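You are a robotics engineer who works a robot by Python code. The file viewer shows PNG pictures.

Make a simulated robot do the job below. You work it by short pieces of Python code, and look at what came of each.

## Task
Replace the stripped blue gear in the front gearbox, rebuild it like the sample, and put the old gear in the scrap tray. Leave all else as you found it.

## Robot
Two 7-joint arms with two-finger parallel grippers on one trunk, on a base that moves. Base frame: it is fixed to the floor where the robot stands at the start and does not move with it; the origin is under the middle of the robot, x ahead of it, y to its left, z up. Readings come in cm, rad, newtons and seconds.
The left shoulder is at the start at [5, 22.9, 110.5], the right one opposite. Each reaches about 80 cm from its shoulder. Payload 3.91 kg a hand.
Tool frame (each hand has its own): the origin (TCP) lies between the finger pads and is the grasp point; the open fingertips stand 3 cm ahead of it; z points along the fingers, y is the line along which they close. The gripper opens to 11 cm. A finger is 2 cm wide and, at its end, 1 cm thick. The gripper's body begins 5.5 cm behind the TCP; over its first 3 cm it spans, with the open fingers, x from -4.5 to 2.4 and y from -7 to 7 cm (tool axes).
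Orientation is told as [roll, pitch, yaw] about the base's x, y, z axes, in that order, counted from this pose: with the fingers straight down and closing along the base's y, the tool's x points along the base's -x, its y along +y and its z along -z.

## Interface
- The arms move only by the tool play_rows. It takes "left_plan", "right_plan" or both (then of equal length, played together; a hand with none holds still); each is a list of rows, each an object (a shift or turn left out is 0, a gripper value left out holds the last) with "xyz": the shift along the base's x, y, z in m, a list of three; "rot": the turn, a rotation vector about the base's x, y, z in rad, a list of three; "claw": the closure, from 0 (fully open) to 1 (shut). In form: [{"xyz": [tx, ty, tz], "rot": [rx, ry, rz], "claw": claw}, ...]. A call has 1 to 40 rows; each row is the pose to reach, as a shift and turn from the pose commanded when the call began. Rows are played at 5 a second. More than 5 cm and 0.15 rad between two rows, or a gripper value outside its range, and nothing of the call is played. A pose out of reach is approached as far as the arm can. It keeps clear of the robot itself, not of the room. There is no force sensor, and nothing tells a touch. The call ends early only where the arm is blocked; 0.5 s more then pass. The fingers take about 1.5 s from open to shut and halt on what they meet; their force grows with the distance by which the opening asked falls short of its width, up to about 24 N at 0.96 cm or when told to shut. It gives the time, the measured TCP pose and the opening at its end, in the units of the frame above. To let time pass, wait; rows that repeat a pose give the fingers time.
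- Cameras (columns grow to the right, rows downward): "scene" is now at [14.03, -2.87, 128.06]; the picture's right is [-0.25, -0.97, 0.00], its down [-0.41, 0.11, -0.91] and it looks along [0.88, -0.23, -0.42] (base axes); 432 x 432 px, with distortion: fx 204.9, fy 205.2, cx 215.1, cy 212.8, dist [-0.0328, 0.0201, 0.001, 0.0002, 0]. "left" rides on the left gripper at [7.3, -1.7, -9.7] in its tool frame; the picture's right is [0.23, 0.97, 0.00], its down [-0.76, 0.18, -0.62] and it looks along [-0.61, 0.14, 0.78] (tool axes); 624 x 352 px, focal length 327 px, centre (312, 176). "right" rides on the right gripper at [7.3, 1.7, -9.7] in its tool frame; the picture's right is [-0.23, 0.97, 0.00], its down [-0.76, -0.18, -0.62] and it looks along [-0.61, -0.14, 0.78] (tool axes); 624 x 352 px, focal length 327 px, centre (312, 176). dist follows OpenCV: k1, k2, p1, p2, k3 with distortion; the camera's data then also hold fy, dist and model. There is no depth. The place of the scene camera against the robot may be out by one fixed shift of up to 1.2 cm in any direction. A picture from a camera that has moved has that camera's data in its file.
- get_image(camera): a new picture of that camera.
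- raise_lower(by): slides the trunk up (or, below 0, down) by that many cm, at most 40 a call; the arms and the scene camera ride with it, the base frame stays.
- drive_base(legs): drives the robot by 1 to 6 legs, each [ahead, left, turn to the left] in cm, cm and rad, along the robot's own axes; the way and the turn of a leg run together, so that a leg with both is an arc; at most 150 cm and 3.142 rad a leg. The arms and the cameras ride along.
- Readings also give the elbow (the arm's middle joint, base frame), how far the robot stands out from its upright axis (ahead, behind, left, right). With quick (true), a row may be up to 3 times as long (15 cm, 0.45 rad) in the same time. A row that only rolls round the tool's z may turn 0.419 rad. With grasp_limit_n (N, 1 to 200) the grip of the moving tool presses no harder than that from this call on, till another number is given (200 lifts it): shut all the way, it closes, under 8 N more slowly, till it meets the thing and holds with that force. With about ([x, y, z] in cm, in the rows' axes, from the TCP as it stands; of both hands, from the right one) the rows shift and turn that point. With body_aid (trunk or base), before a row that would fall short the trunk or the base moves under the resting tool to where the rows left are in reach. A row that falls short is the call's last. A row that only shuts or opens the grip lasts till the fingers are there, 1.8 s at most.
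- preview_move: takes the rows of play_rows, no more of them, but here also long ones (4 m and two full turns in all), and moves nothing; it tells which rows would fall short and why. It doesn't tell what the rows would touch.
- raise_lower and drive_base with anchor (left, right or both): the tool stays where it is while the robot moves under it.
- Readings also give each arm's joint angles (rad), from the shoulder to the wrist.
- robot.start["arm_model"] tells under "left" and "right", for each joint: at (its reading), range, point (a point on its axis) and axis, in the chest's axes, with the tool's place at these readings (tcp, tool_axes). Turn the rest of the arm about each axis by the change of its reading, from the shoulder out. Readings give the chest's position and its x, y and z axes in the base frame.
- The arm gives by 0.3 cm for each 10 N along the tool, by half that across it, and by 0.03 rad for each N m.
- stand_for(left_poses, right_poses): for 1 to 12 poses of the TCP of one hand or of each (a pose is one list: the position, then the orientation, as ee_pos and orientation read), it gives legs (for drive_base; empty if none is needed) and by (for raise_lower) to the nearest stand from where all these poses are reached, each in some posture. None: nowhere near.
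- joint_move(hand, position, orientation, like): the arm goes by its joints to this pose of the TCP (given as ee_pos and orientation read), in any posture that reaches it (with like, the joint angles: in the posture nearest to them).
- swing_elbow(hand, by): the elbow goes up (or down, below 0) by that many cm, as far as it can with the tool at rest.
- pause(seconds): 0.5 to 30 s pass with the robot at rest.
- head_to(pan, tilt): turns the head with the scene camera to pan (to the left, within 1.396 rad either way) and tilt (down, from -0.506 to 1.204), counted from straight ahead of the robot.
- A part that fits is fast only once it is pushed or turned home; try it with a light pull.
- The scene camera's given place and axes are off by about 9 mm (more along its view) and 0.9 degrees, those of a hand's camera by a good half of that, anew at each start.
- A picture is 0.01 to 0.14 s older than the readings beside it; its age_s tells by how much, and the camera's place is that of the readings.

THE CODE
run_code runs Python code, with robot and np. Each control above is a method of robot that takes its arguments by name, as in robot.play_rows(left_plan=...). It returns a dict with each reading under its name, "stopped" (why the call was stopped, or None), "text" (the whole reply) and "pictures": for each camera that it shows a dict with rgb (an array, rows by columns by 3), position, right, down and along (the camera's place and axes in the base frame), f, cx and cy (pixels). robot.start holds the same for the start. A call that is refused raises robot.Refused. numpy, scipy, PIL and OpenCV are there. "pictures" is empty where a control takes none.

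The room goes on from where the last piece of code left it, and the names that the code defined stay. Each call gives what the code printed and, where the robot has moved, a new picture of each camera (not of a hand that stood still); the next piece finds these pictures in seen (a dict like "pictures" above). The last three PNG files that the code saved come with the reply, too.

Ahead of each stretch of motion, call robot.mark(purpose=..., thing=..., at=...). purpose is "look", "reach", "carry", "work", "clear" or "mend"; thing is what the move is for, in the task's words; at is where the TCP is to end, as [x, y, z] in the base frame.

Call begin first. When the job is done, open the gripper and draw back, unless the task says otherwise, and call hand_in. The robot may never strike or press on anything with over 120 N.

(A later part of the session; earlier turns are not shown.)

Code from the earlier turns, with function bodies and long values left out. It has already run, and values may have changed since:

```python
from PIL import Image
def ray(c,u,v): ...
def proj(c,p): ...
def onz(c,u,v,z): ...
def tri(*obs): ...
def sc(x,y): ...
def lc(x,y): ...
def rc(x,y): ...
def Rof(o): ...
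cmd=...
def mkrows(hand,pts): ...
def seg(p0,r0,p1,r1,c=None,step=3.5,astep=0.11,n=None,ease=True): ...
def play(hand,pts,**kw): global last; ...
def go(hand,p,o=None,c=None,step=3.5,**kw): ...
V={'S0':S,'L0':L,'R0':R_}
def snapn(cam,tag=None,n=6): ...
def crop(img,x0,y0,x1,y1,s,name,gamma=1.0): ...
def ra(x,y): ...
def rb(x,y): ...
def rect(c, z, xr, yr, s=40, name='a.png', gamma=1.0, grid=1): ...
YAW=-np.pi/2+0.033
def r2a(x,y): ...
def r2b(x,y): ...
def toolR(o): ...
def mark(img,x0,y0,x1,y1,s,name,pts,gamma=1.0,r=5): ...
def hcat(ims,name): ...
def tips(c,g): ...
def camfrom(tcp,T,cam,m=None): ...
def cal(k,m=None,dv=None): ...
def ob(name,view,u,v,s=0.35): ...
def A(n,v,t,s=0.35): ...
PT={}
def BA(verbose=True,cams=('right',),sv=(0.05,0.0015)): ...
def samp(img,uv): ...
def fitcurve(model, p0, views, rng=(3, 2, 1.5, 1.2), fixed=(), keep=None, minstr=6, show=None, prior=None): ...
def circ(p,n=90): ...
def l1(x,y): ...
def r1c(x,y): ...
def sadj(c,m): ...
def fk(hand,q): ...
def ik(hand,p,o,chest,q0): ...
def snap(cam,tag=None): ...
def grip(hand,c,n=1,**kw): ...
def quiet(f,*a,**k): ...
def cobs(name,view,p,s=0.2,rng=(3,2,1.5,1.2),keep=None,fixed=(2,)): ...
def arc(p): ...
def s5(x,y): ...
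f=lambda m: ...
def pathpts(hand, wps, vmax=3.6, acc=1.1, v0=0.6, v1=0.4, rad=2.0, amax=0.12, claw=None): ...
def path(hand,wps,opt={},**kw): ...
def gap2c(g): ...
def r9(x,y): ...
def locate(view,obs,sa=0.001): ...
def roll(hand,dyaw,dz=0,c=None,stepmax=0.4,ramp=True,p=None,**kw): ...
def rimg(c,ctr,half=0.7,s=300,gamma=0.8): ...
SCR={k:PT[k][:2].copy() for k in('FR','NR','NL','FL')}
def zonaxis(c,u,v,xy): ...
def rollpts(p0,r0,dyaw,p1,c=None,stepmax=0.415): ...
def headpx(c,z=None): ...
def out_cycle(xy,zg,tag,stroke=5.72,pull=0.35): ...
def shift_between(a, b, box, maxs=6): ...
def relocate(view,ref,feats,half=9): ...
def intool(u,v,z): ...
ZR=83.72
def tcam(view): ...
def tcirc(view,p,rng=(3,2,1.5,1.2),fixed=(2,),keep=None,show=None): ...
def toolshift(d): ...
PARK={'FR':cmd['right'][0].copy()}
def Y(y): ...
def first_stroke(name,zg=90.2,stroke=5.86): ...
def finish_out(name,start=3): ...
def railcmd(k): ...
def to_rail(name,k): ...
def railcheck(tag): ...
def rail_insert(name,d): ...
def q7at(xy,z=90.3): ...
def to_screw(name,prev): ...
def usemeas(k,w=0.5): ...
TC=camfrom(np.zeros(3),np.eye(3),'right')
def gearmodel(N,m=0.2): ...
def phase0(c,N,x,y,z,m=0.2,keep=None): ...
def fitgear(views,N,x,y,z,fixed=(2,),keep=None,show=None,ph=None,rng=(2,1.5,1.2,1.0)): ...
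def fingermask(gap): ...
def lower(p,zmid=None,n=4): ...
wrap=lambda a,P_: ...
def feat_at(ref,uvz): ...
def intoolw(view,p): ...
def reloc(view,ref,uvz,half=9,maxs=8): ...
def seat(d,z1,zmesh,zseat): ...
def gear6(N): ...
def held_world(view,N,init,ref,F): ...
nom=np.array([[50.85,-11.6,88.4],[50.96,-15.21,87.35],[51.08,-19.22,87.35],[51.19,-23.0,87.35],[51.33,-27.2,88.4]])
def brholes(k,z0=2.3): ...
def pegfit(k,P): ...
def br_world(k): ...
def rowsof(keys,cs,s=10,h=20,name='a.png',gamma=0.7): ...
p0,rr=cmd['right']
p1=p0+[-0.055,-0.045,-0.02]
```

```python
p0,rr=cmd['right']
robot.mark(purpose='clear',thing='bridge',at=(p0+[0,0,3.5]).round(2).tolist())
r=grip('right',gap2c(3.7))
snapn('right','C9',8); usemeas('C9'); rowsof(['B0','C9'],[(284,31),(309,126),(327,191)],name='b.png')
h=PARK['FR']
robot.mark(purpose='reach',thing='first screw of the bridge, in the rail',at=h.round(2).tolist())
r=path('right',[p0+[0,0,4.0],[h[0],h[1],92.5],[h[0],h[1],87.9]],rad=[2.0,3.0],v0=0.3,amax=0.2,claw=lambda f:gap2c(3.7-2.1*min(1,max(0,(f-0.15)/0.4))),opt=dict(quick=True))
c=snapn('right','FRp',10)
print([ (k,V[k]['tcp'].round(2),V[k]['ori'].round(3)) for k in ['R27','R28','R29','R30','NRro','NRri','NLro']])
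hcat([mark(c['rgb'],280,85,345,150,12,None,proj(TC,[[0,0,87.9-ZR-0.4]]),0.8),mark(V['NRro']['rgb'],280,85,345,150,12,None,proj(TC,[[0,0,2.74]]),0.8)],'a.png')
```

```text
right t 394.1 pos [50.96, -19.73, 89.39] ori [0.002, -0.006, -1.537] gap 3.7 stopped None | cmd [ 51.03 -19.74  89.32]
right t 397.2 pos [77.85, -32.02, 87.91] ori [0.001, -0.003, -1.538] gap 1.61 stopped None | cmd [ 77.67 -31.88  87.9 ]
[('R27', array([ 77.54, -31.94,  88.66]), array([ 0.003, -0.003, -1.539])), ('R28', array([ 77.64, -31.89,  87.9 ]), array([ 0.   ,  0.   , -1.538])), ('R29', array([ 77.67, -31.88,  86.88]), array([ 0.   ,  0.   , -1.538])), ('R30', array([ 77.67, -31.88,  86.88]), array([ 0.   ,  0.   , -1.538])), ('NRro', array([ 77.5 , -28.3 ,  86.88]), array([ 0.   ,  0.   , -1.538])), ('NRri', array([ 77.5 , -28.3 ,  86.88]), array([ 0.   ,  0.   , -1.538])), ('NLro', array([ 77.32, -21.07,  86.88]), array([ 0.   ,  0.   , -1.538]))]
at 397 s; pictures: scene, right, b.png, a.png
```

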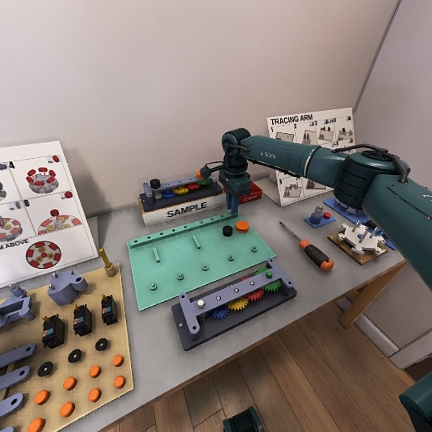

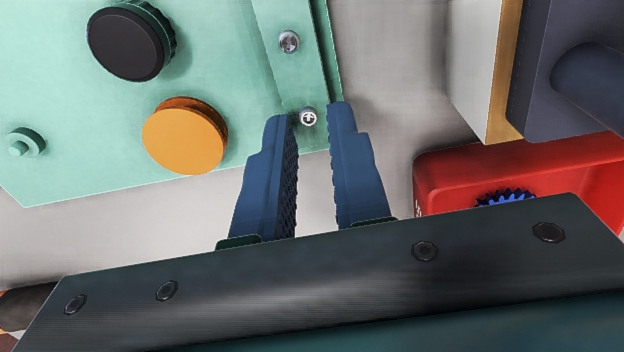

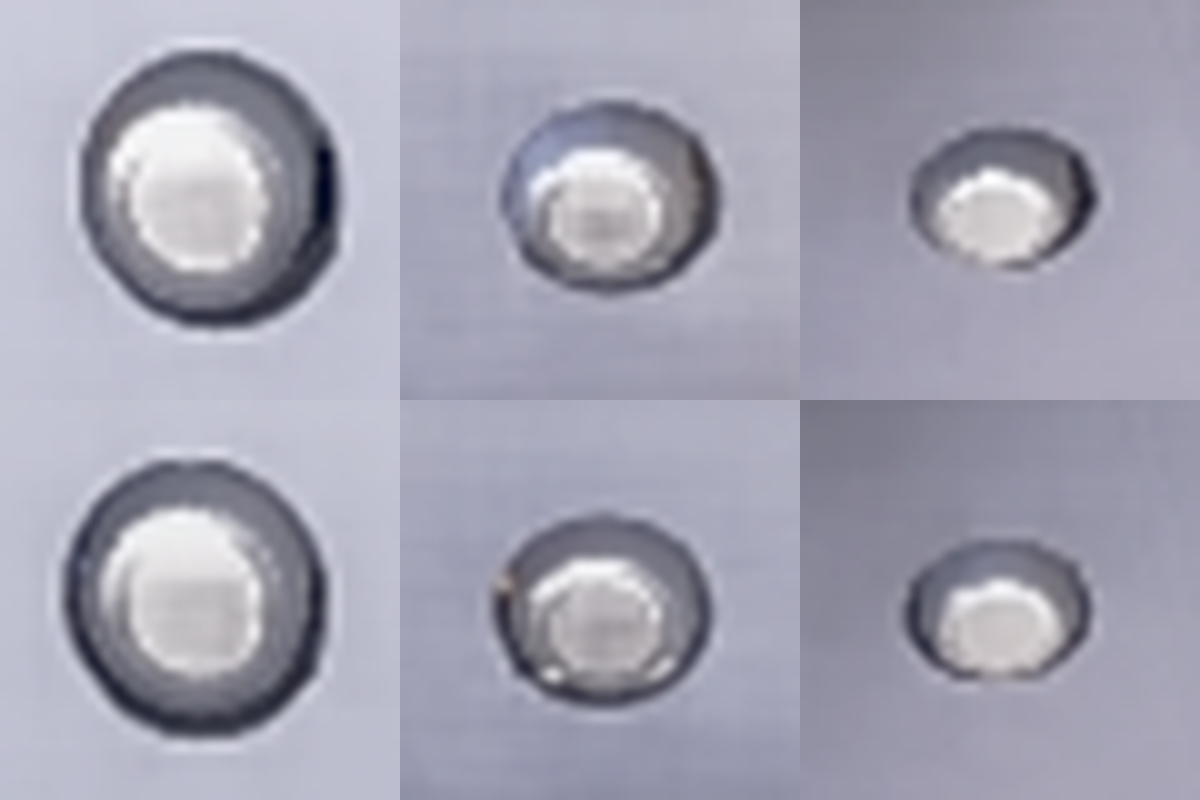

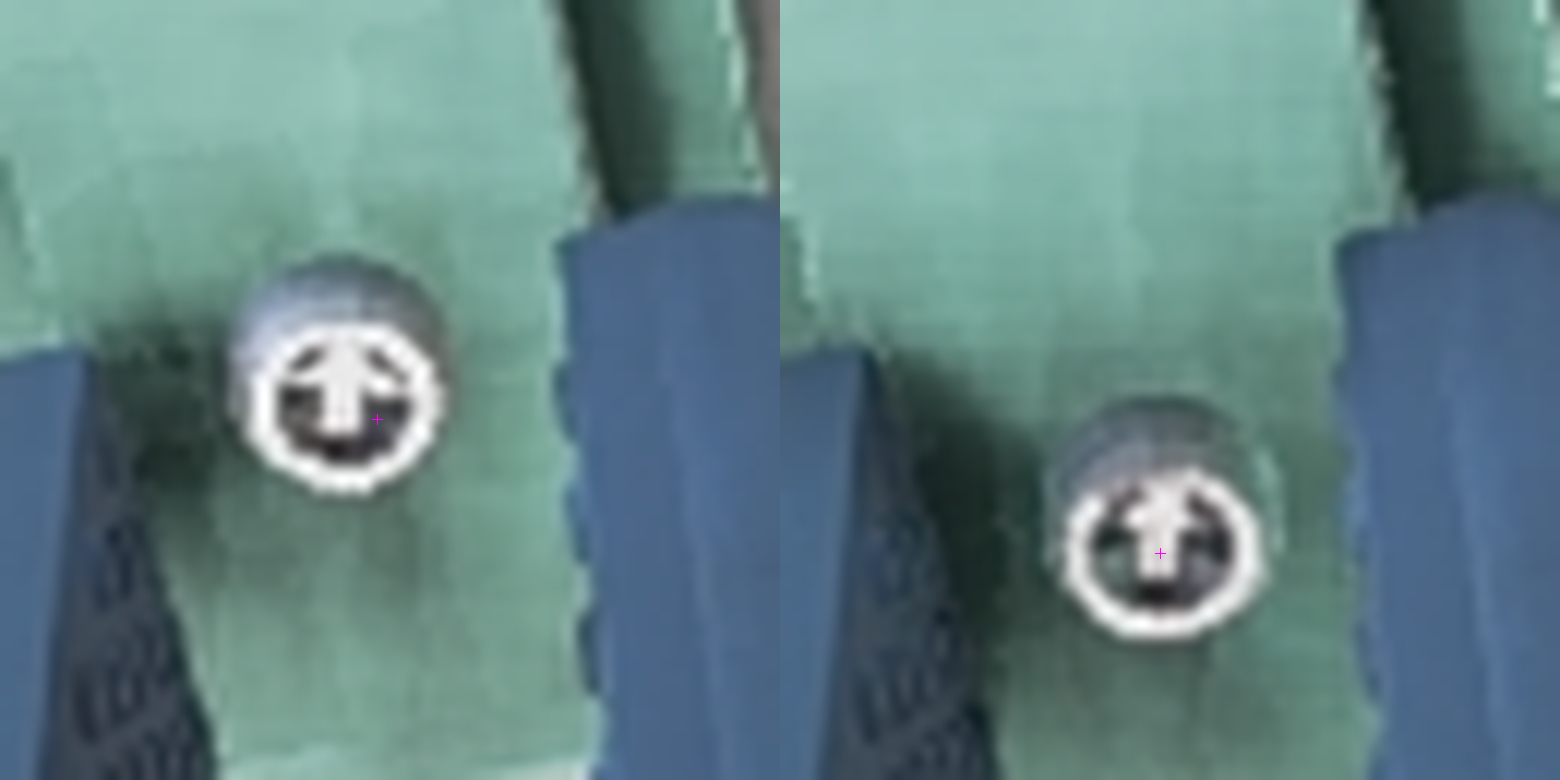

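```python
def headfit(k,ztop,show=None,init=None):
    # silhouette of a round head: far arc of the top rim + near arc of the lower rim
    def model(p):
        a=np.linspace(-1.25,1.25,24)
        A=np.stack([p[0]+p[2]*np.cos(a),p[1]+p[2]*np.sin(a),np.full(24,ztop+0.3)],1); TA=np.stack([-np.sin(a),np.cos(a),0*a],1)
        a=a+np.pi+0.2
        B=np.stack([p[0]+p[3]*np.cos(a),p[1]+p[3]*np.sin(a),np.full(24,ztop+0.02)],1); TB=np.stack([-np.sin(a),np.cos(a),0*a],1)
        return np.vstack([A,B]),np.vstack([TA,TB])
    p0=[0,0,0.41,0.36] if init is None else [*init,0.41,0.36]
    return quiet(fitcurve,model,p0,[tcam(k)],rng=(2,1.5,1.2),fixed=(2,3),show=show)[:2]
for k in ['R30','NRro','FLro','NLro']: print(k,headfit(k,2.74).round(3))
d=headfit('FRp',3.76,init=[0.08,-0.11],show='b.png'); print(d)
p=cmd['right'][0]+toolshift(d)*0.5; p[2]=86.9
r=lower(p,n=3)
snapn('right','FRq',10); print(headfit('FRq',2.76,show='a.png'))
```

```text
R30 [ 0.001 -0.006]
NRro [-0.027  0.009]
FLro [ 0.049 -0.017]
NLro [ 0.053 -0.018]
[ 0.05962365 -0.13330776]
right t 398.3 pos [77.67, -31.97, 86.9] ori [0.001, -0.003, -1.538] gap 1.61 stopped None | cmd [ 77.6  -31.86  86.9 ]
[0.02883895 0.00250884]
at 398 s; pictures: scene, right, b.png, a.png
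```

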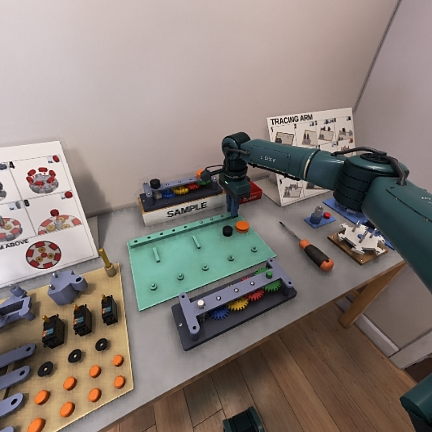

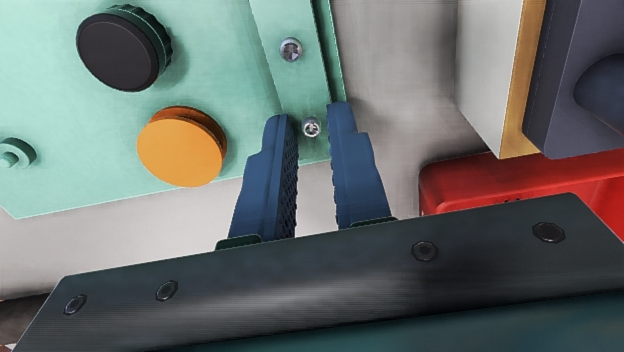

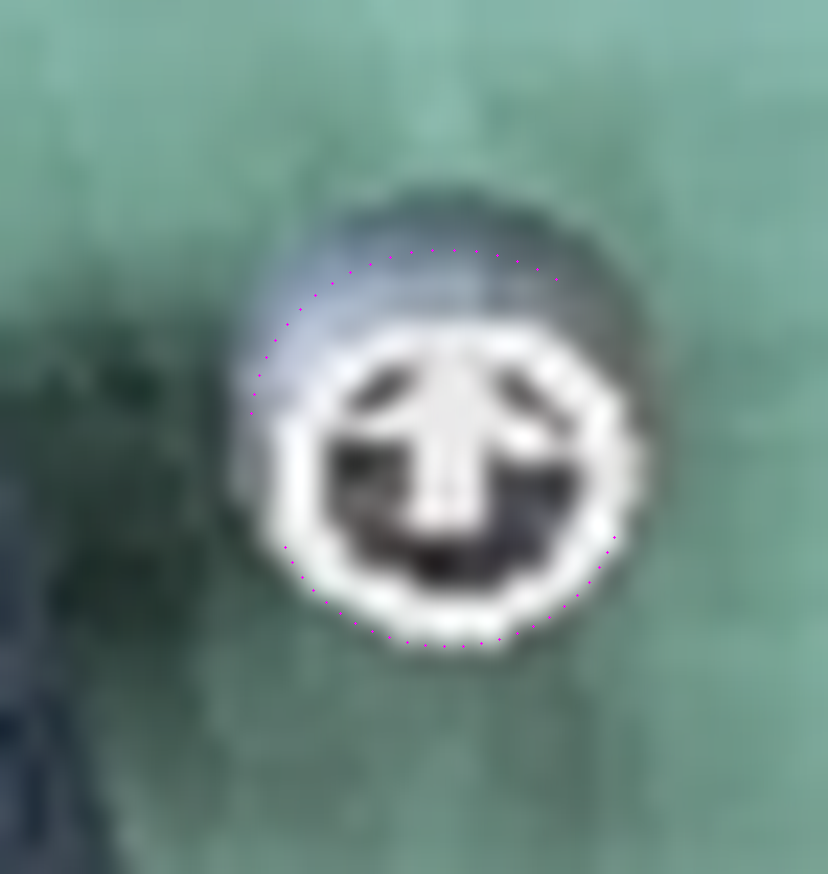

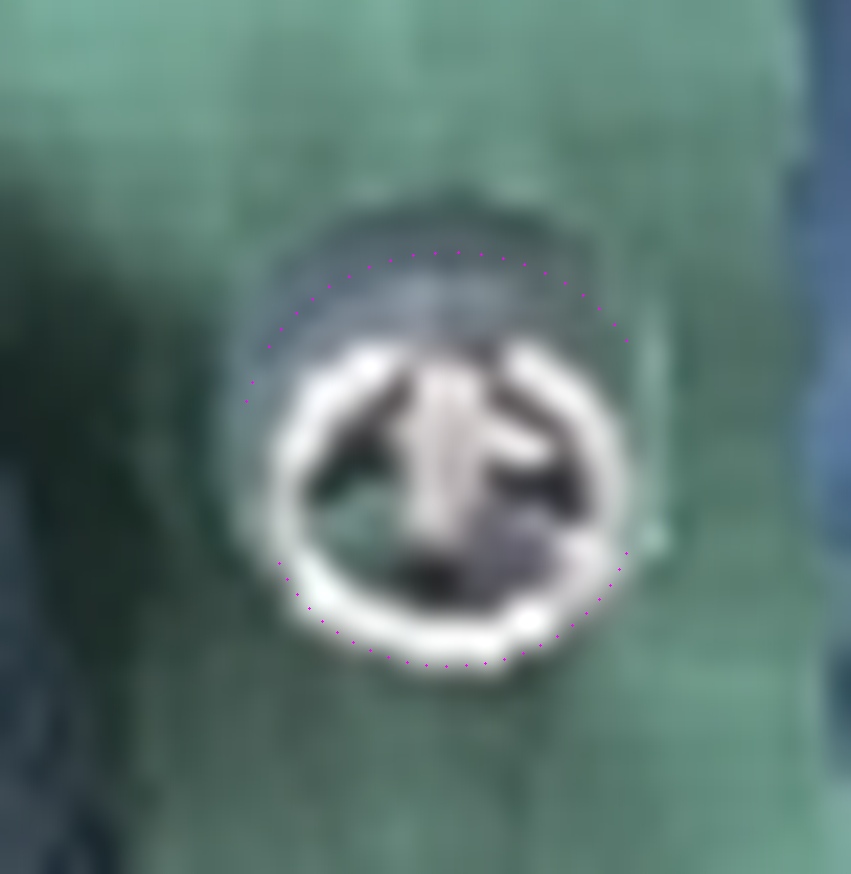

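```python
def to_hole(name,tag=None):
    p=cmd['right'][0]; y0=cmd['right'][1].as_euler('xyz')[2]
    y1=YAW+(2.88+q7at(SCR[name])); t=np.array([*SCR[name],93.2]); a=np.array([p[0],p[1],92.3])
    robot.mark(purpose='carry',thing='screw to its hole in the bridge',at=[*SCR[name].round(2),90.7])
    r=path('right',[a,(a+(t-a)*0.33+[0,0,0.6],Y(y0+(y1-y0)*0.22)),(a+(t-a)*0.66+[0,0,0.5],Y(y0+(y1-y0)*0.62)),(t,Y(y1)),[*SCR[name],92.0]],rad=[2.5,3,3,1],v0=0.25,amax=0.22,opt=dict(quick=True))
    if r['stopped']: print(r['text']); return r
    p,rr=cmd['right']; r=play('right',seg(p,rr,np.array([*SCR[name],91.55]),rr,n=2,ease=False))
    print(r['right_joint angles'])
    c=snapn('right',tag or name+'h',10)
    mark(c['rgb'],290,92,335,145,18,'a.png',proj(TC,[[0,0,2.74],[0,0,3.9],[0,0,4.47]]),0.8)
    return r
r=grip('right',1.0); snapn('right','FRg',8); print(headfit('FRg',2.76))
if 0.6<r['right_finger_gap']<0.95: r=to_hole('FR')
hcat([mark(V[k]['rgb'],290,92,335,145,12,None,[],0.8) for k in ['FRg','FRh']],'b.png')
```

```text
right t 399.1 pos [77.67, -31.97, 86.91] ori [0.001, -0.003, -1.538] gap 0.75 stopped None | cmd [ 77.6  -31.86  86.9 ]
[ 0.03973016 -0.04527886]
right t 402.8 pos [54.57, -30.13, 92.09] ori [0.0, -0.002, 0.679] gap 0.75 stopped None | cmd [ 54.61 -30.13  92.  ]
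right t 403.4 pos [54.57, -30.17, 91.65] ori [0.0, -0.004, 0.679] gap 0.75 stopped None | cmd [ 54.61 -30.13  91.55]
[1.477, 1.225, -1.497, 2.171, -1.606, 1.574, -2.876]
at 403 s; pictures: scene, right, a.png, b.png
```

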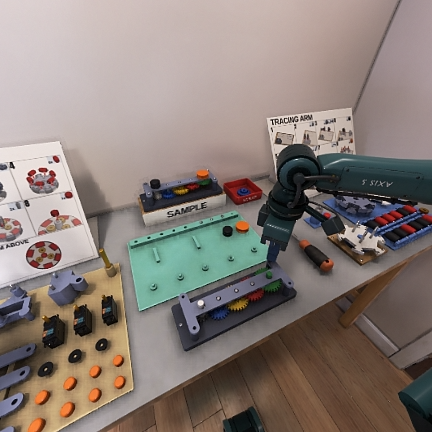

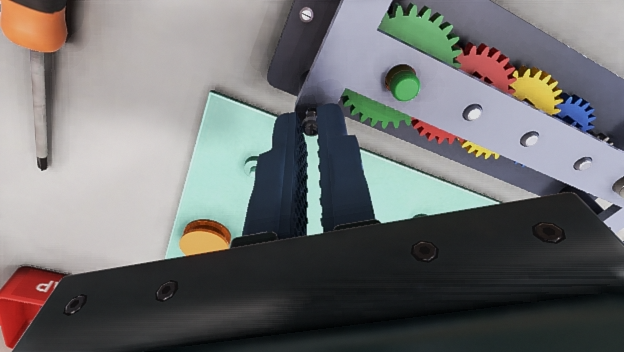

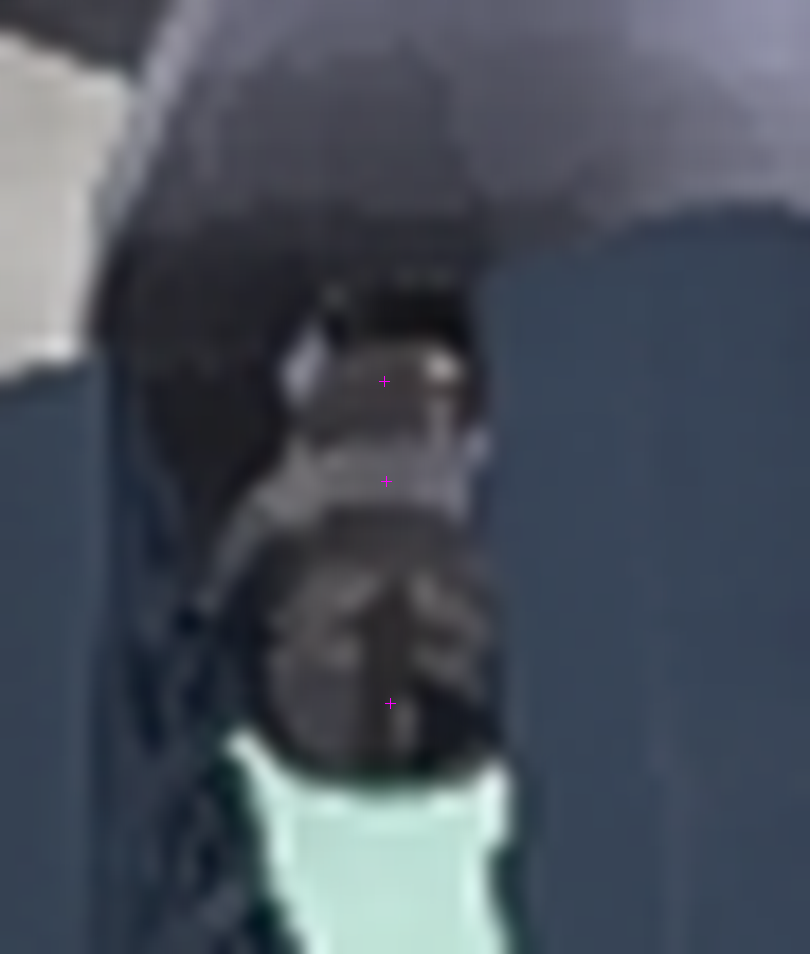

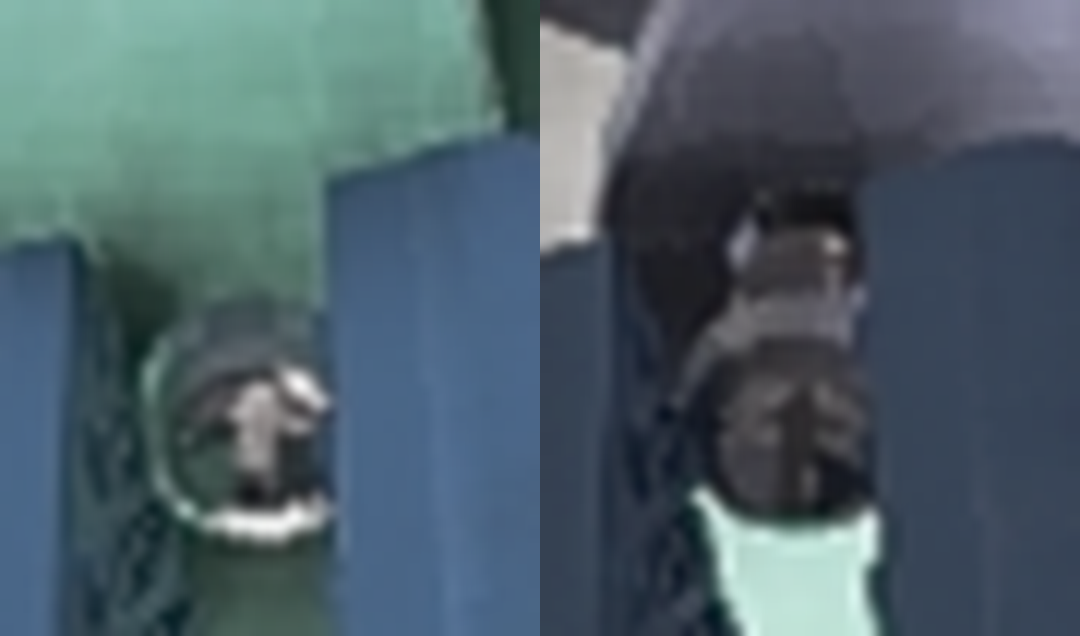

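```python
for k in ['FR5c','FR6o','FR6c','R26','FRh','NR6c','FL6c','NL6c']: print(k,V[k]['tcp'].round(2),V[k]['ori'].round(3),V[k]['meas'])
c=snapn('right','FRh',20); usemeas('FRh')
def boost(k,x0,y0,x1,y1,s,pts=[],g=0.5,mx=None):
    a=V[k]['rgb'].astype(float); m=mx or np.percentile(a[y0:y1,x0:x1],90); a=np.clip(a/m,0,1)**g*255
    return mark(a.astype(np.uint8),x0,y0,x1,y1,s,None,pts,1.0,r=1)
pts=np.vstack([proj(TC,circ([0,0,4.47,0.3],24)[0]),proj(TC,circ([0,0,3.9,0.25],24)[0]),proj(TC,circ([0,0,2.76,0.36],24)[0])])
hcat([boost('FRh',297,98,327,142,18,pts,0.6,110),boost('FR6c',297,98,327,142,18,pts,0.6,110)],'a.png')
hcat([Image.fromarray(V[k]['rgb']) for k in ['FRh','FR6c']],'b.png')
```

```text
FR5c [ 54.61 -30.13  90.88] [0.    0.    0.667] [ 54.53 -30.15  90.59]
FR6o [ 54.61 -30.13  90.58] [0.   0.   1.23] [ 54.6  -30.07  90.58]
FR6c [ 54.61 -30.13  90.93] [0.    0.    0.667] [ 54.63 -30.07  90.98]
R26 [ 54.6  -30.13  92.6 ] [0.    0.    0.667] [ 54.56 -30.23  92.64]
FRh [ 54.61 -30.13  91.55] [0.    0.    0.682] [ 54.57 -30.17  91.65]
NR6c [ 48.21 -30.27  90.92] [0.   0.   0.78] [ 48.32 -30.3   90.94]
FL6c [54.   -8.94 90.92] [0.    0.    1.302] [54.05 -9.08 91.02]
NL6c [47.65 -9.22 90.88] [-2.000e-03 -1.000e-03  1.513e+00] [47.65 -9.22 90.88]
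at 403 s; pictures: a.png, b.png
```

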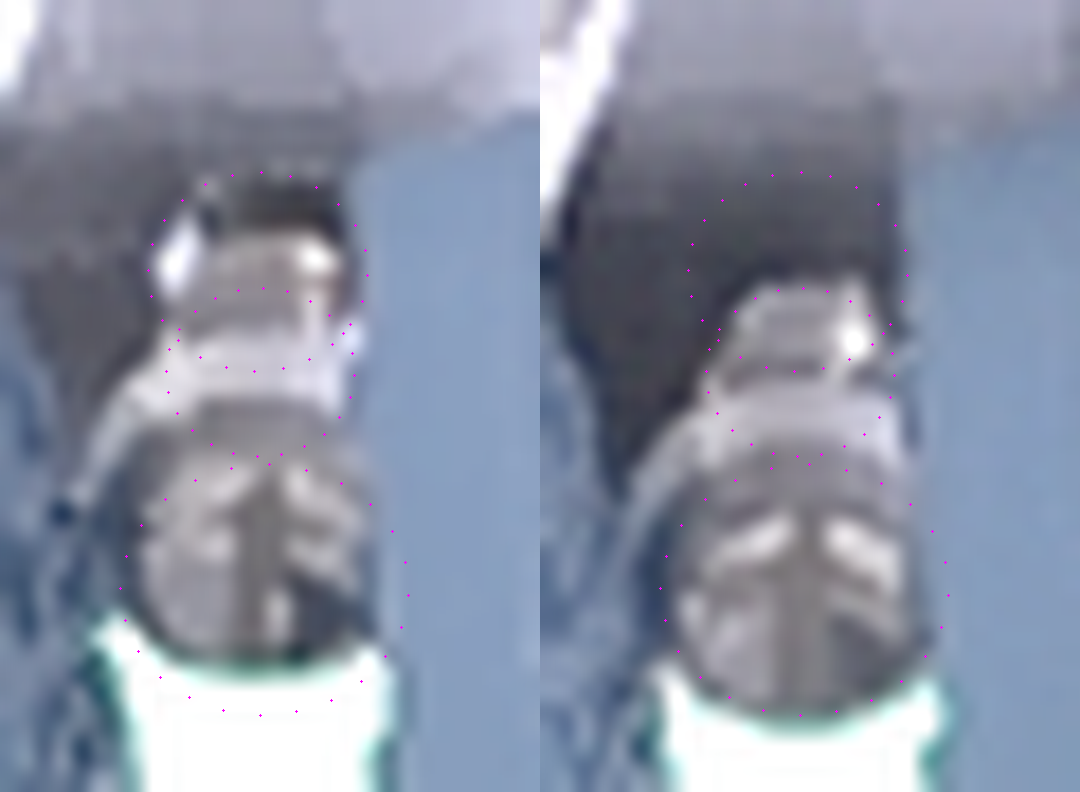

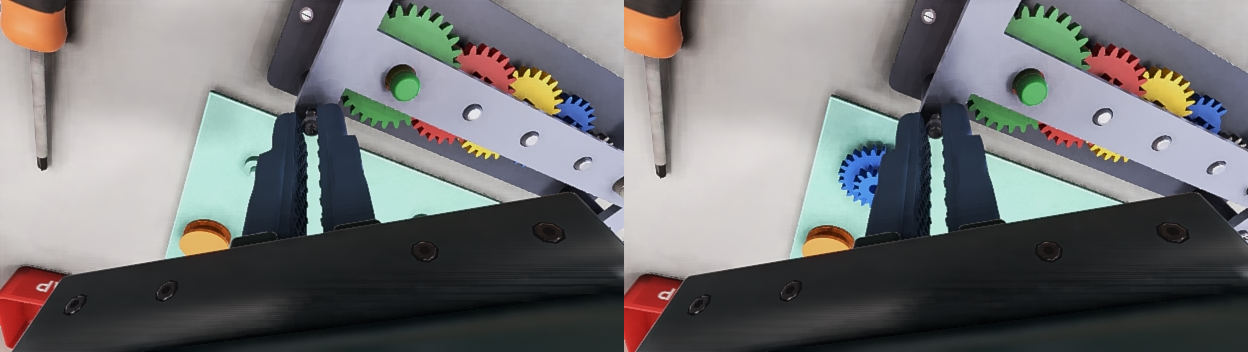

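```python
J=np.stack([(proj(TC,[np.array([0,0,3.0])+e*0.1])[0]-proj(TC,[[0,0,3.0]])[0])/0.1 for e in np.eye(3)],1); print(J.round(2))
def submatch(a,b,mask,rng=4):
    A=V[a]['rgb'].astype(float); B=V[b]['rgb'].astype(float)
    vs,us=np.nonzero(mask); uv=np.stack([us+.5,vs+.5],1); fa=np.log(A[vs,us].mean(1)+15); fa=(fa-fa.mean())/fa.std()
    best=[]
    for du in np.arange(-2,2.01,0.05):
        for dv in np.arange(-rng,rng+.01,0.1):
            fb=np.log(samp(B,uv+[du,dv]).mean(1)+15); best.append(((fa*(fb-fb.mean())/fb.std()).mean(),du,dv))
    q,du,dv=max(best); s=np.linalg.solve(J[:,[0,2]],[du,dv]); print(a,b,'q',round(q,3),'du,dv',round(du,2),round(dv,2),'dx,dz',s.round(3))
m=np.zeros((352,624),bool); m[119:134,305:317]=True
for k in ['R26','FR5c','FRh','NR6c']: submatch('FR6c',k,m)
m2=np.zeros((352,624),bool); m2[126:136,308:316]=True
submatch('FR6c','FRh',m2)
m3=np.zeros((352,624),bool); m3[120:127,302:308]=True
submatch('FR6c','FRh',m3)
hcat([boost(k,297,105,327,142,12,[],0.6,130) for k in ['R26','FR6c','FRh','FRg']],'a.png')
hcat([boost(k,297,105,327,142,12,[],0.6,160) for k in ['R27','R28','R29','R30']],'b.png')
```

```text
[[ -5.    21.34  -0.22]
 [-18.74  -4.48 -10.96]]
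FR6c R26 q 0.793 du,dv 0.0 -0.1 dx,dz [-0.    0.01]
FR6c FR5c q 0.494 du,dv -0.3 -0.7 dx,dz [ 0.062 -0.042]
FR6c FRh q 0.797 du,dv -0.35 -2.9 dx,dz [0.063 0.157]
FR6c NR6c q 0.702 du,dv -0.05 0.6 dx,dz [ 0.013 -0.078]
FR6c FRh q 0.805 du,dv -0.2 -3.0 dx,dz [0.03  0.222]
FR6c FRh q 0.962 du,dv -0.1 -2.8 dx,dz [0.009 0.239]
at 403 s; pictures: a.png, b.png
```

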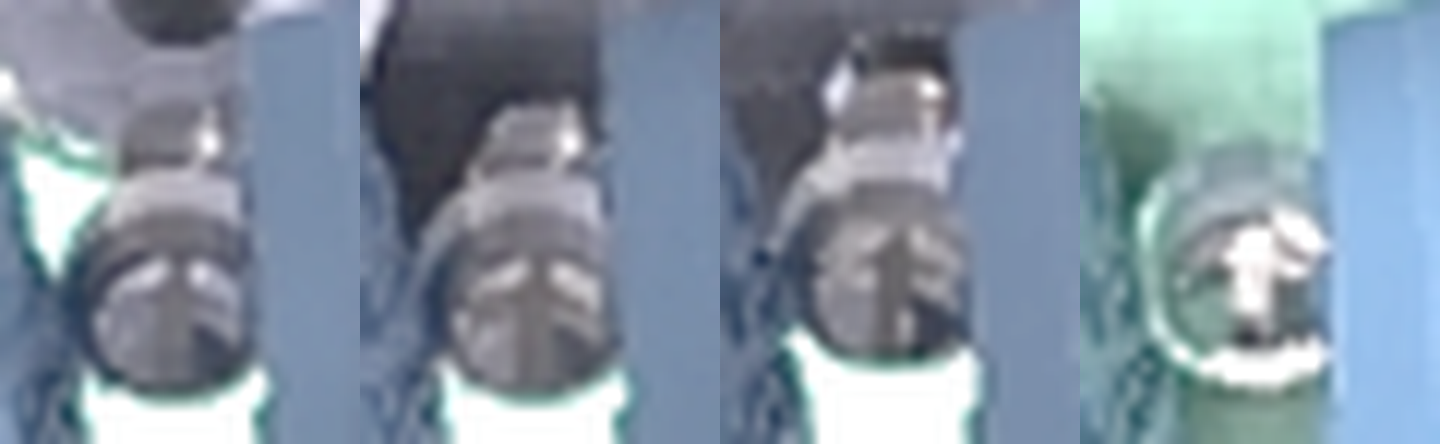

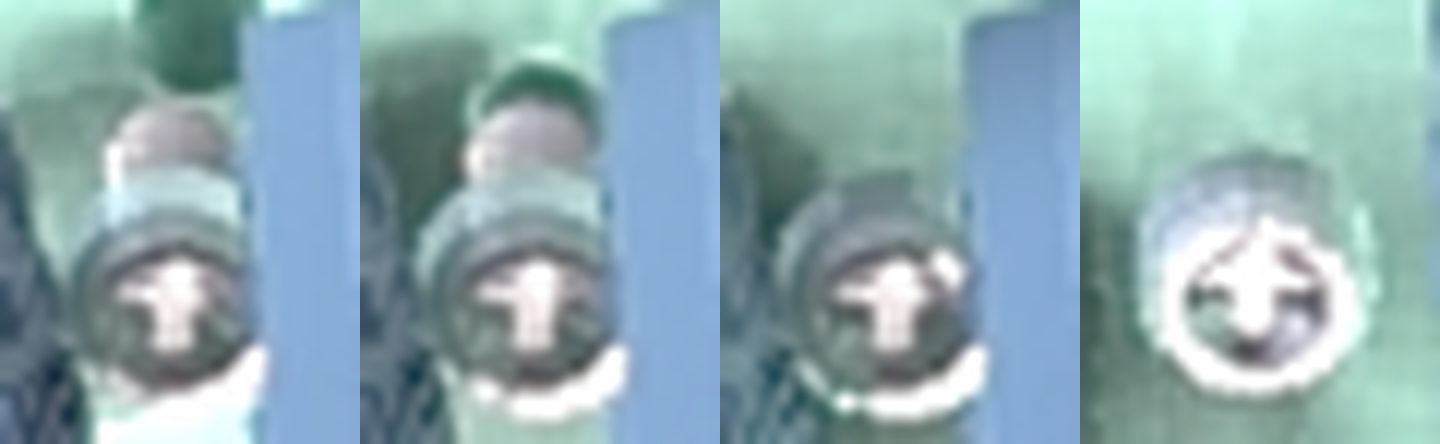

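```python
p0,rr=cmd['right']; p1=p0+toolshift([-0.01,0]); p1[2]=90.95
r=play('right',seg(p0,rr,p1,rr,n=4,ease=False)); snapn('right','FRi',10)
m3=np.zeros((352,624),bool); m3[117:134,302:317]=True
submatch('FRh','FRi',m3)
hcat([boost(k,297,98,327,142,16,[],0.6,130) for k in ['FRh','FRi']],'a.png')
```

```text
right t 404.4 pos [54.58, -30.3, 91.08] ori [0.0, -0.002, 0.679] gap 0.75 stopped None | cmd [ 54.61 -30.12  90.95]
FRh FRi q 0.925 du,dv 0.1 -0.1 dx,dz [-0.022  0.047]
at 404 s; pictures: scene, right, a.png
```

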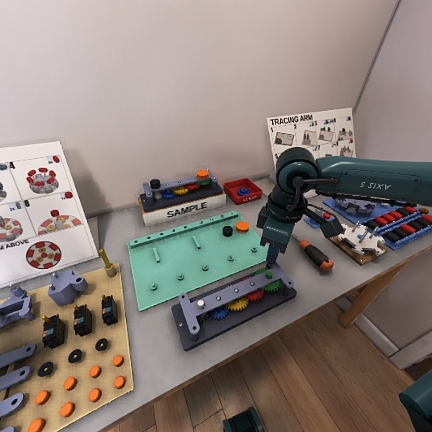

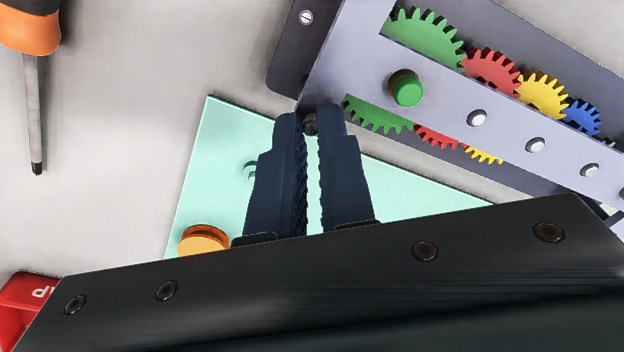

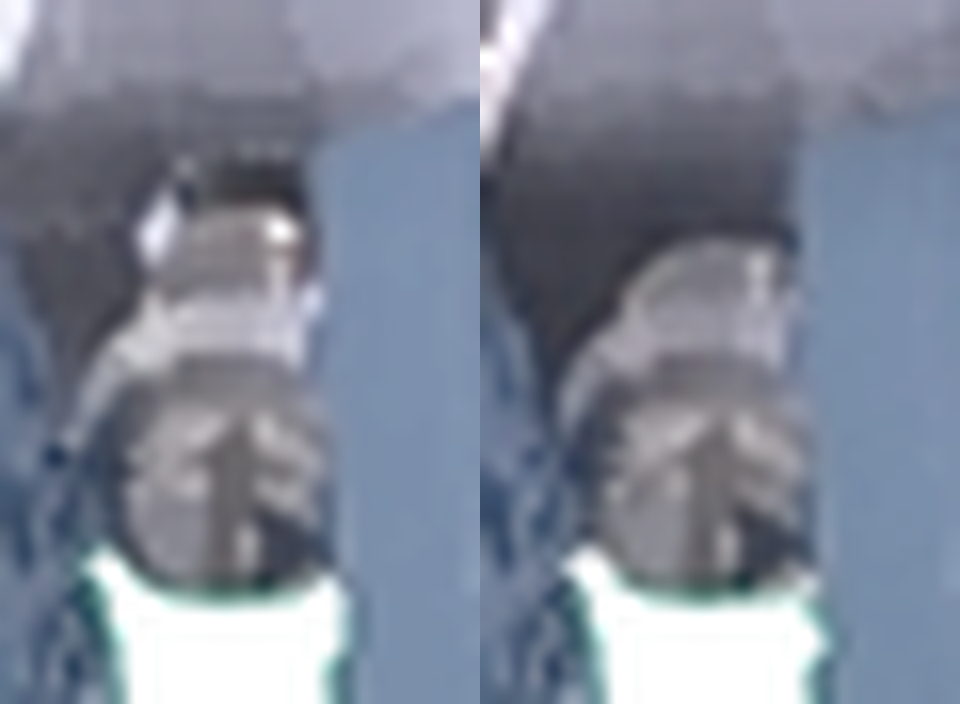

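```python
p0,rr=cmd['right']; p1=p0.copy(); p1[2]=90.6
robot.mark(purpose='work',thing='far right screw of the bridge, screw it in',at=[*SCR['FR'].round(2),90.2])
r=play('right',seg(p0,rr,p1,rr,n=2,ease=False)); snapn('right','FRj',8)
r=play('right',rollpts(p1,rr,-5.76,p1-[0,0,0.08])); snapn('right','FRk',8)
print(r['right_joint angles'])
submatch('FRh','FRj',m3)
hcat([boost(k,297,98,327,142,16,[],0.6,130) for k in ['FRi','FRj','FRk']],'a.png')
```

```text
right t 405.1 pos [54.6, -30.14, 90.85] ori [0.002, -0.004, 0.679] gap 0.75 stopped None | cmd [ 54.61 -30.12  90.6 ]
right t 408.4 pos [54.54, -30.22, 90.81] ori [0.005, -0.007, 1.206] gap 0.75 stopped None | cmd [ 54.61 -30.12  90.52]
[1.41, 1.22, -1.445, 2.166, -1.625, 1.576, 2.876]
FRh FRj q 0.622 du,dv 0.35 0.1 dx,dz [-0.075  0.12 ]
at 408 s; pictures: scene, right, a.png
```

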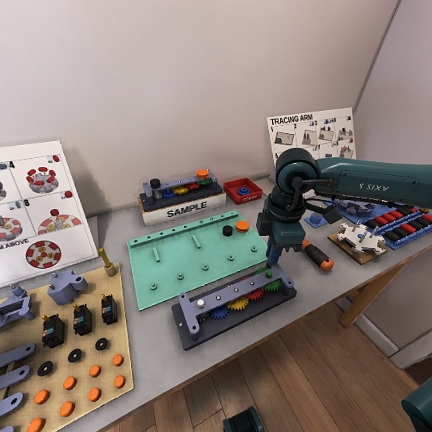

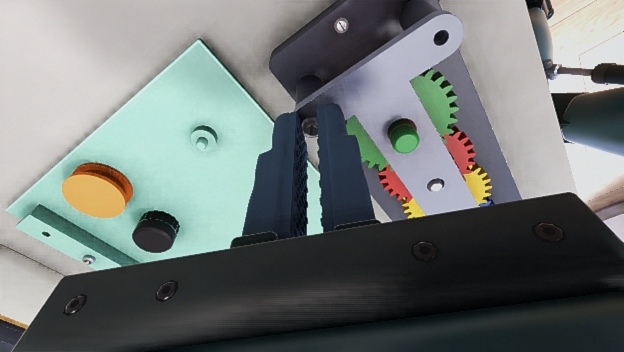

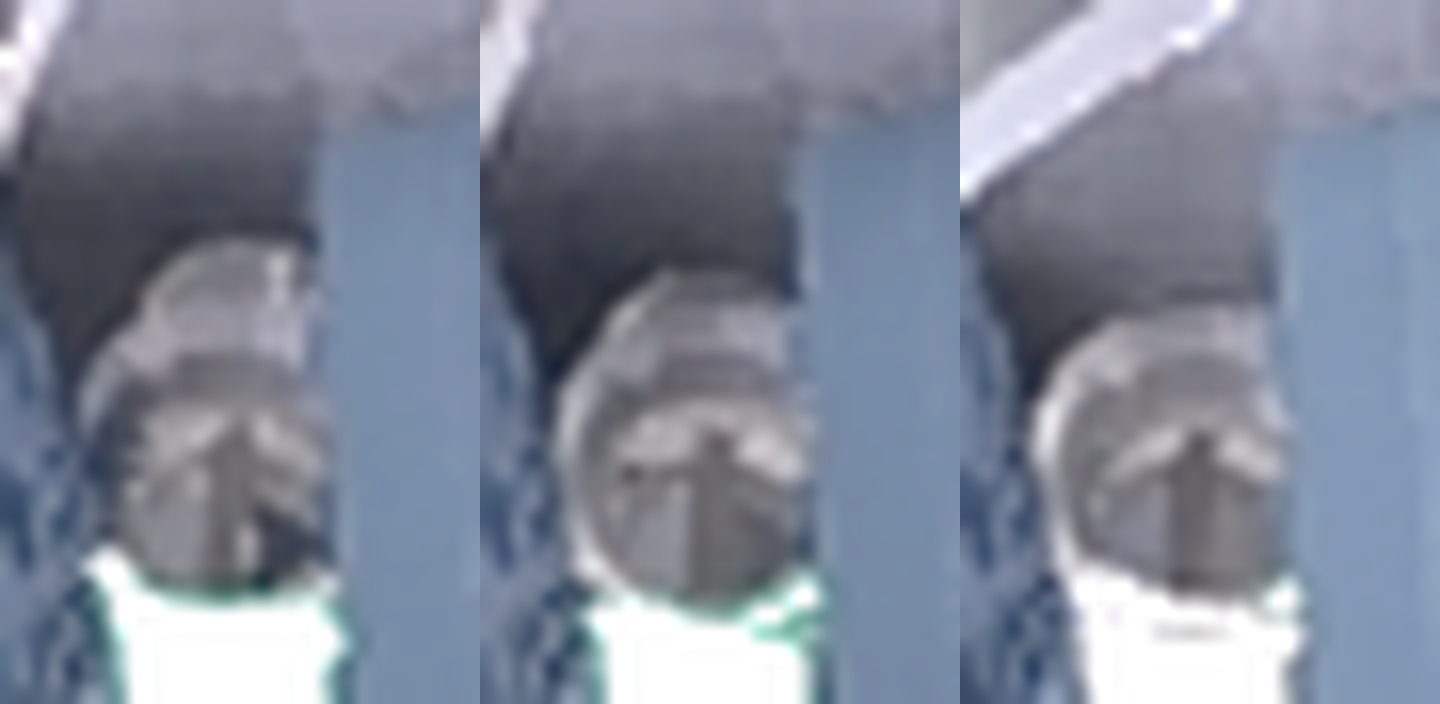

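```python
def in_cycle(xy,zg,tag,stroke=5.78,press=0.13):
    p,rr=cmd['right']; q=np.array([*xy,zg])
    r=quiet(play,'right',[(np.array([*xy,max(zg,p[2])]),rr,gap2c(1.5))])
    r=quiet(play,'right',rollpts(cmd['right'][0],rr,stroke,q))
    if r['stopped']: print(r['text']); return None
    snapn('right',tag+'o',6)
    r=quiet(grip,'right',1.0); g=r['right_finger_gap']; z0=r['right_ee_pos'][2]
    snapn('right',tag+'g',6)
    p,rr=cmd['right']
    r=quiet(play,'right',rollpts(q,rr,-stroke,q-[0,0,press]))
    snapn('right',tag+'c',6)
    print(tag,'t',r['time_s'],'gap',g,r['right_finger_gap'],'z0',z0,'end',r['right_ee_pos'],r['right_orientation'],'q7',r['right_joint angles'][6],r['stopped'])
    return r
def strip(tags,name='a.png',s=7):
    rows=[np.hstack([np.array(boost(t+k,297,112,327,142,s,[],0.6,150)) for t in tags]) for k in 'ogc']
    Image.fromarray(np.vstack(rows)).save(name)
for i,zg in [(2,90.52),(3,90.45),(4,90.38)]:
    r=in_cycle(SCR['FR'],zg,f'iFR{i}')
    if r is None or r['stopped']: break
strip([f'iFR{i}' for i in (2,3,4)],s=10)
```

```text
iFR2 t 416.2 gap 0.77 0.77 z0 90.73 end [54.72, -30.15, 90.52] [0.005, -0.001, 1.208] q7 2.876 None
iFR3 t 424.1 gap 0.83 0.82 z0 90.52 end [54.71, -30.26, 90.41] [0.005, 0.002, 1.207] q7 2.88 None
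iFR4 t 432.0 gap 0.79 0.79 z0 90.49 end [54.67, -30.01, 90.32] [0.002, -0.006, 1.206] q7 2.876 None
at 432 s; pictures: scene, right, a.png
```

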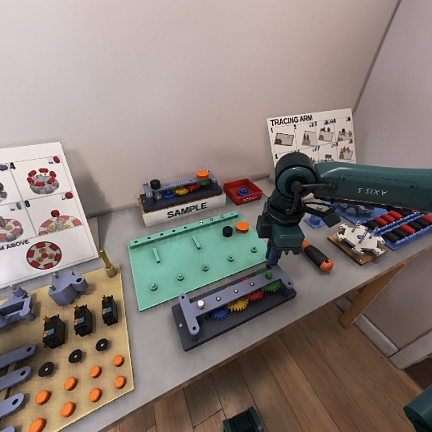

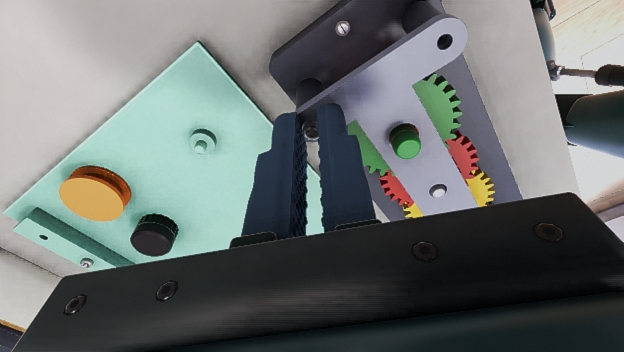

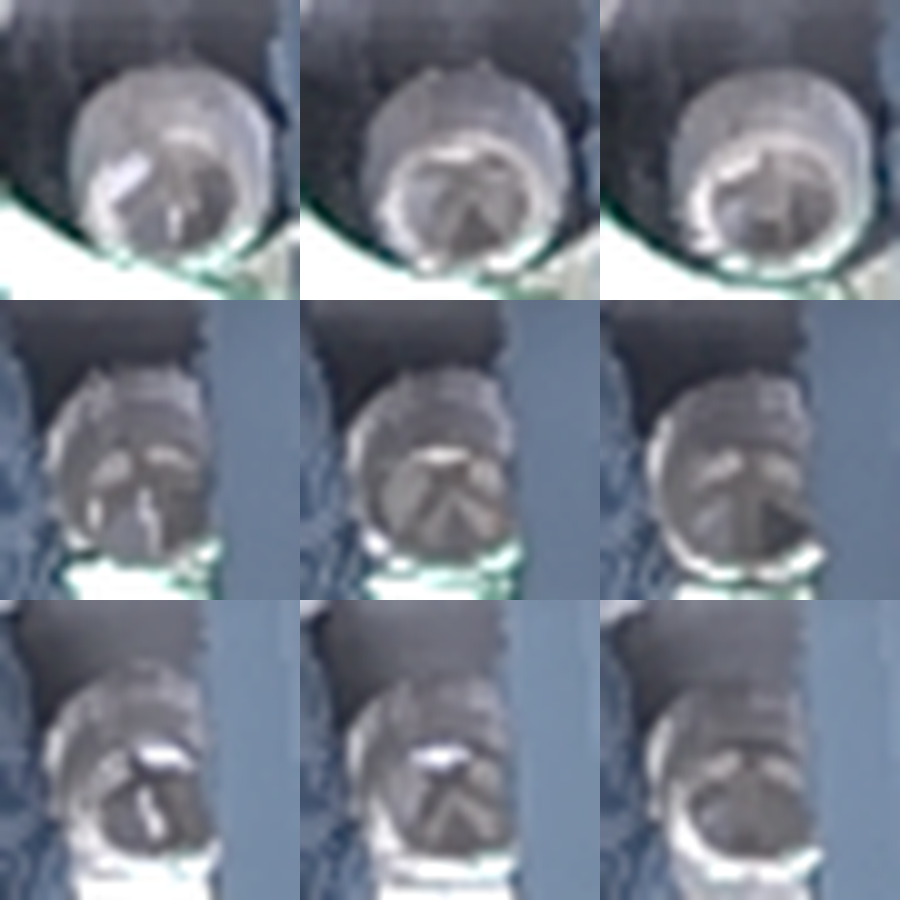

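```python
for i,zg,pr in [(5,90.31,0.1),(6,90.24,0.08)]:
    r=in_cycle(SCR['FR'],zg,f'iFR{i}',press=pr)
    if r is None or r['stopped']: break
strip([f'iFR{i}' for i in (4,5,6)],s=10)
hcat([mark(V[k]['rgb'],410,5,480,70,8,None,[],0.7) for k in ['FRk','iFR6c']],'b.png')
```

```text
iFR5 t 439.9 gap 0.81 0.81 z0 90.36 end [54.6, -30.08, 90.29] [0.005, -0.007, 1.208] q7 2.873 None
iFR6 t 447.8 gap 0.79 0.78 z0 90.32 end [54.54, -30.26, 90.39] [0.001, 0.004, 1.205] q7 2.88 None
at 448 s; pictures: scene, a.png, b.png
```

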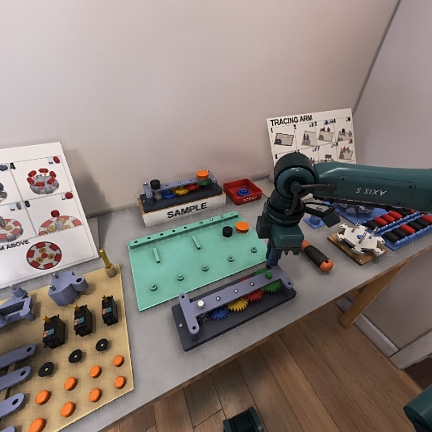

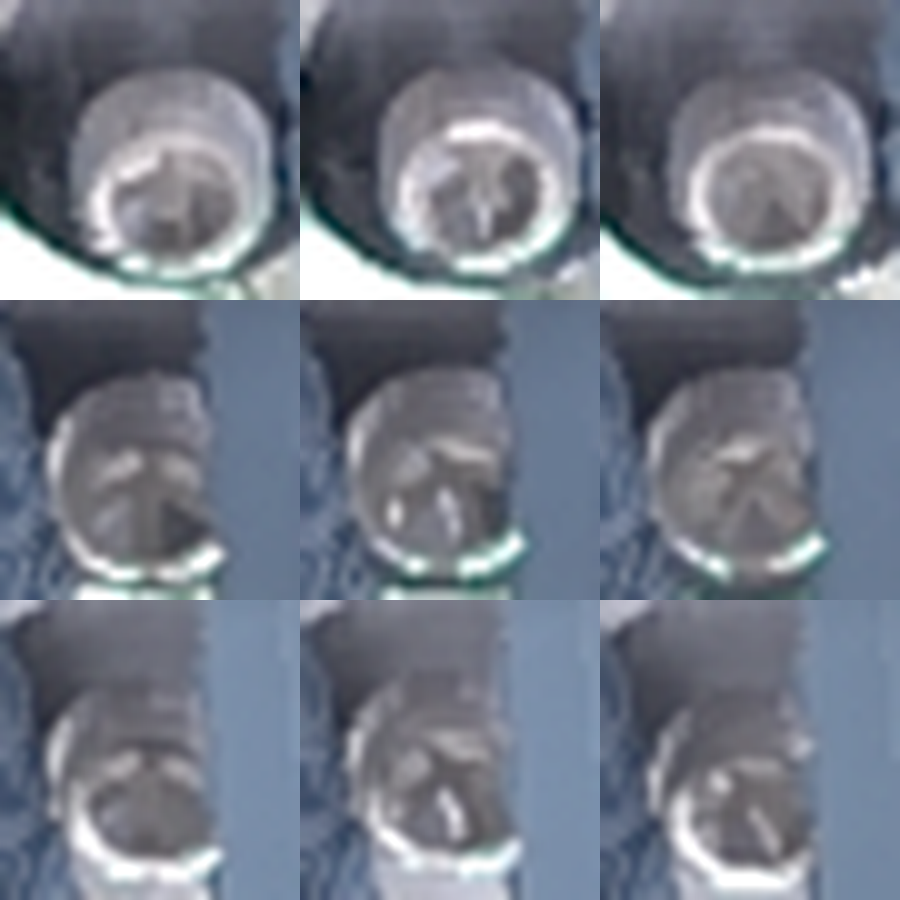

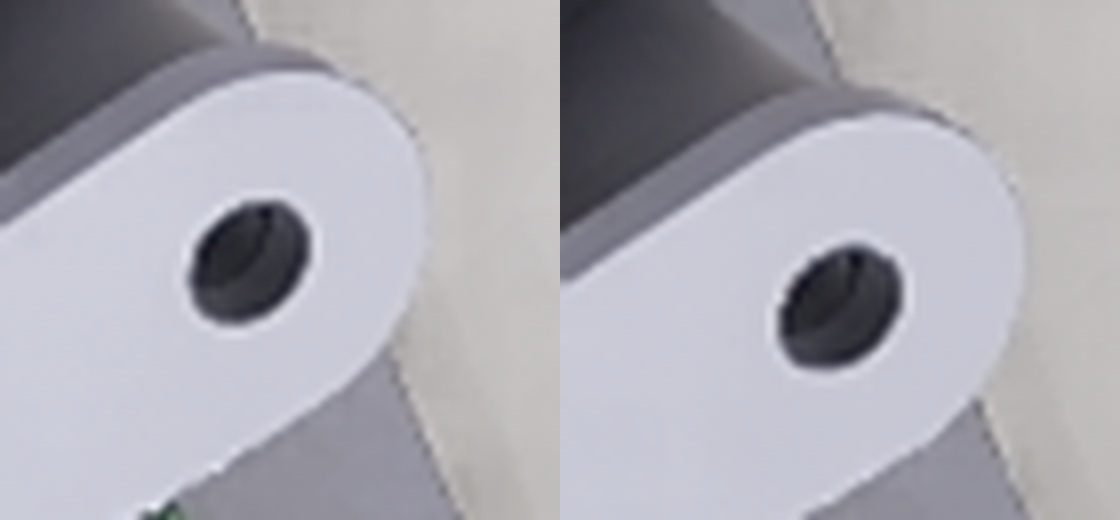

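```python
def snug(xy,tag,ang=0.8,zg=90.2):
    p,rr=cmd['right']; q=np.array([*xy,zg])
    r=quiet(play,'right',[(q,rr,gap2c(1.5))]); snapn('right',tag+'0',10)
    r=quiet(play,'right',rollpts(q,rr,ang,q))
    r=quiet(grip,'right',1.0); g=r['right_finger_gap']; snapn('right',tag+'g',6)
    r=quiet(play,'right',rollpts(q,cmd['right'][1],-ang,q-[0,0,0.02])); snapn('right',tag+'c',6); print(r['right_ee_pos'],g,r['right_finger_gap'])
    r=quiet(play,'right',[(q,rr,gap2c(1.6))]); snapn('right',tag+'1',10)
    hcat([boost(tag+k,297,112,327,142,12,[],0.6,150) for k in ['0','1','g','c']],'a.png')
snug(SCR['FR'],'sFR')
for k in ['R20','R21','R22','R23','R24','R25','FR2o']: print(k,V[k]['tcp'].round(2),V[k]['ori'].round(3))
hcat([boost(k,297,107,327,142,8,[],0.6,150) for k in ['R20','R21','R22','R23','R24','FR2o']],'b.png')
```

```text
[54.54, -30.11, 90.24] 0.79 0.8
R20 [ 54.56 -30.25  90.29] [ 1.00e-03  0.00e+00 -1.54e+00]
R21 [ 54.61 -30.24  90.29] [ 1.00e-03  0.00e+00 -1.54e+00]
R22 [ 54.65 -30.18  90.42] [ 0.009 -0.005 -0.76 ]
R23 [ 54.67 -30.03  90.4 ] [ 0.005 -0.008  0.667]
R24 [ 54.56 -30.18  90.36] [-0.003 -0.004  1.226]
R25 [ 54.6  -30.12  90.45] [0.    0.    0.667]
FR2o [ 54.68 -30.26  90.48] [ 1.00e-03 -1.00e-03  1.23e+00]
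at 451 s; pictures: scene, right, a.png, b.png
```

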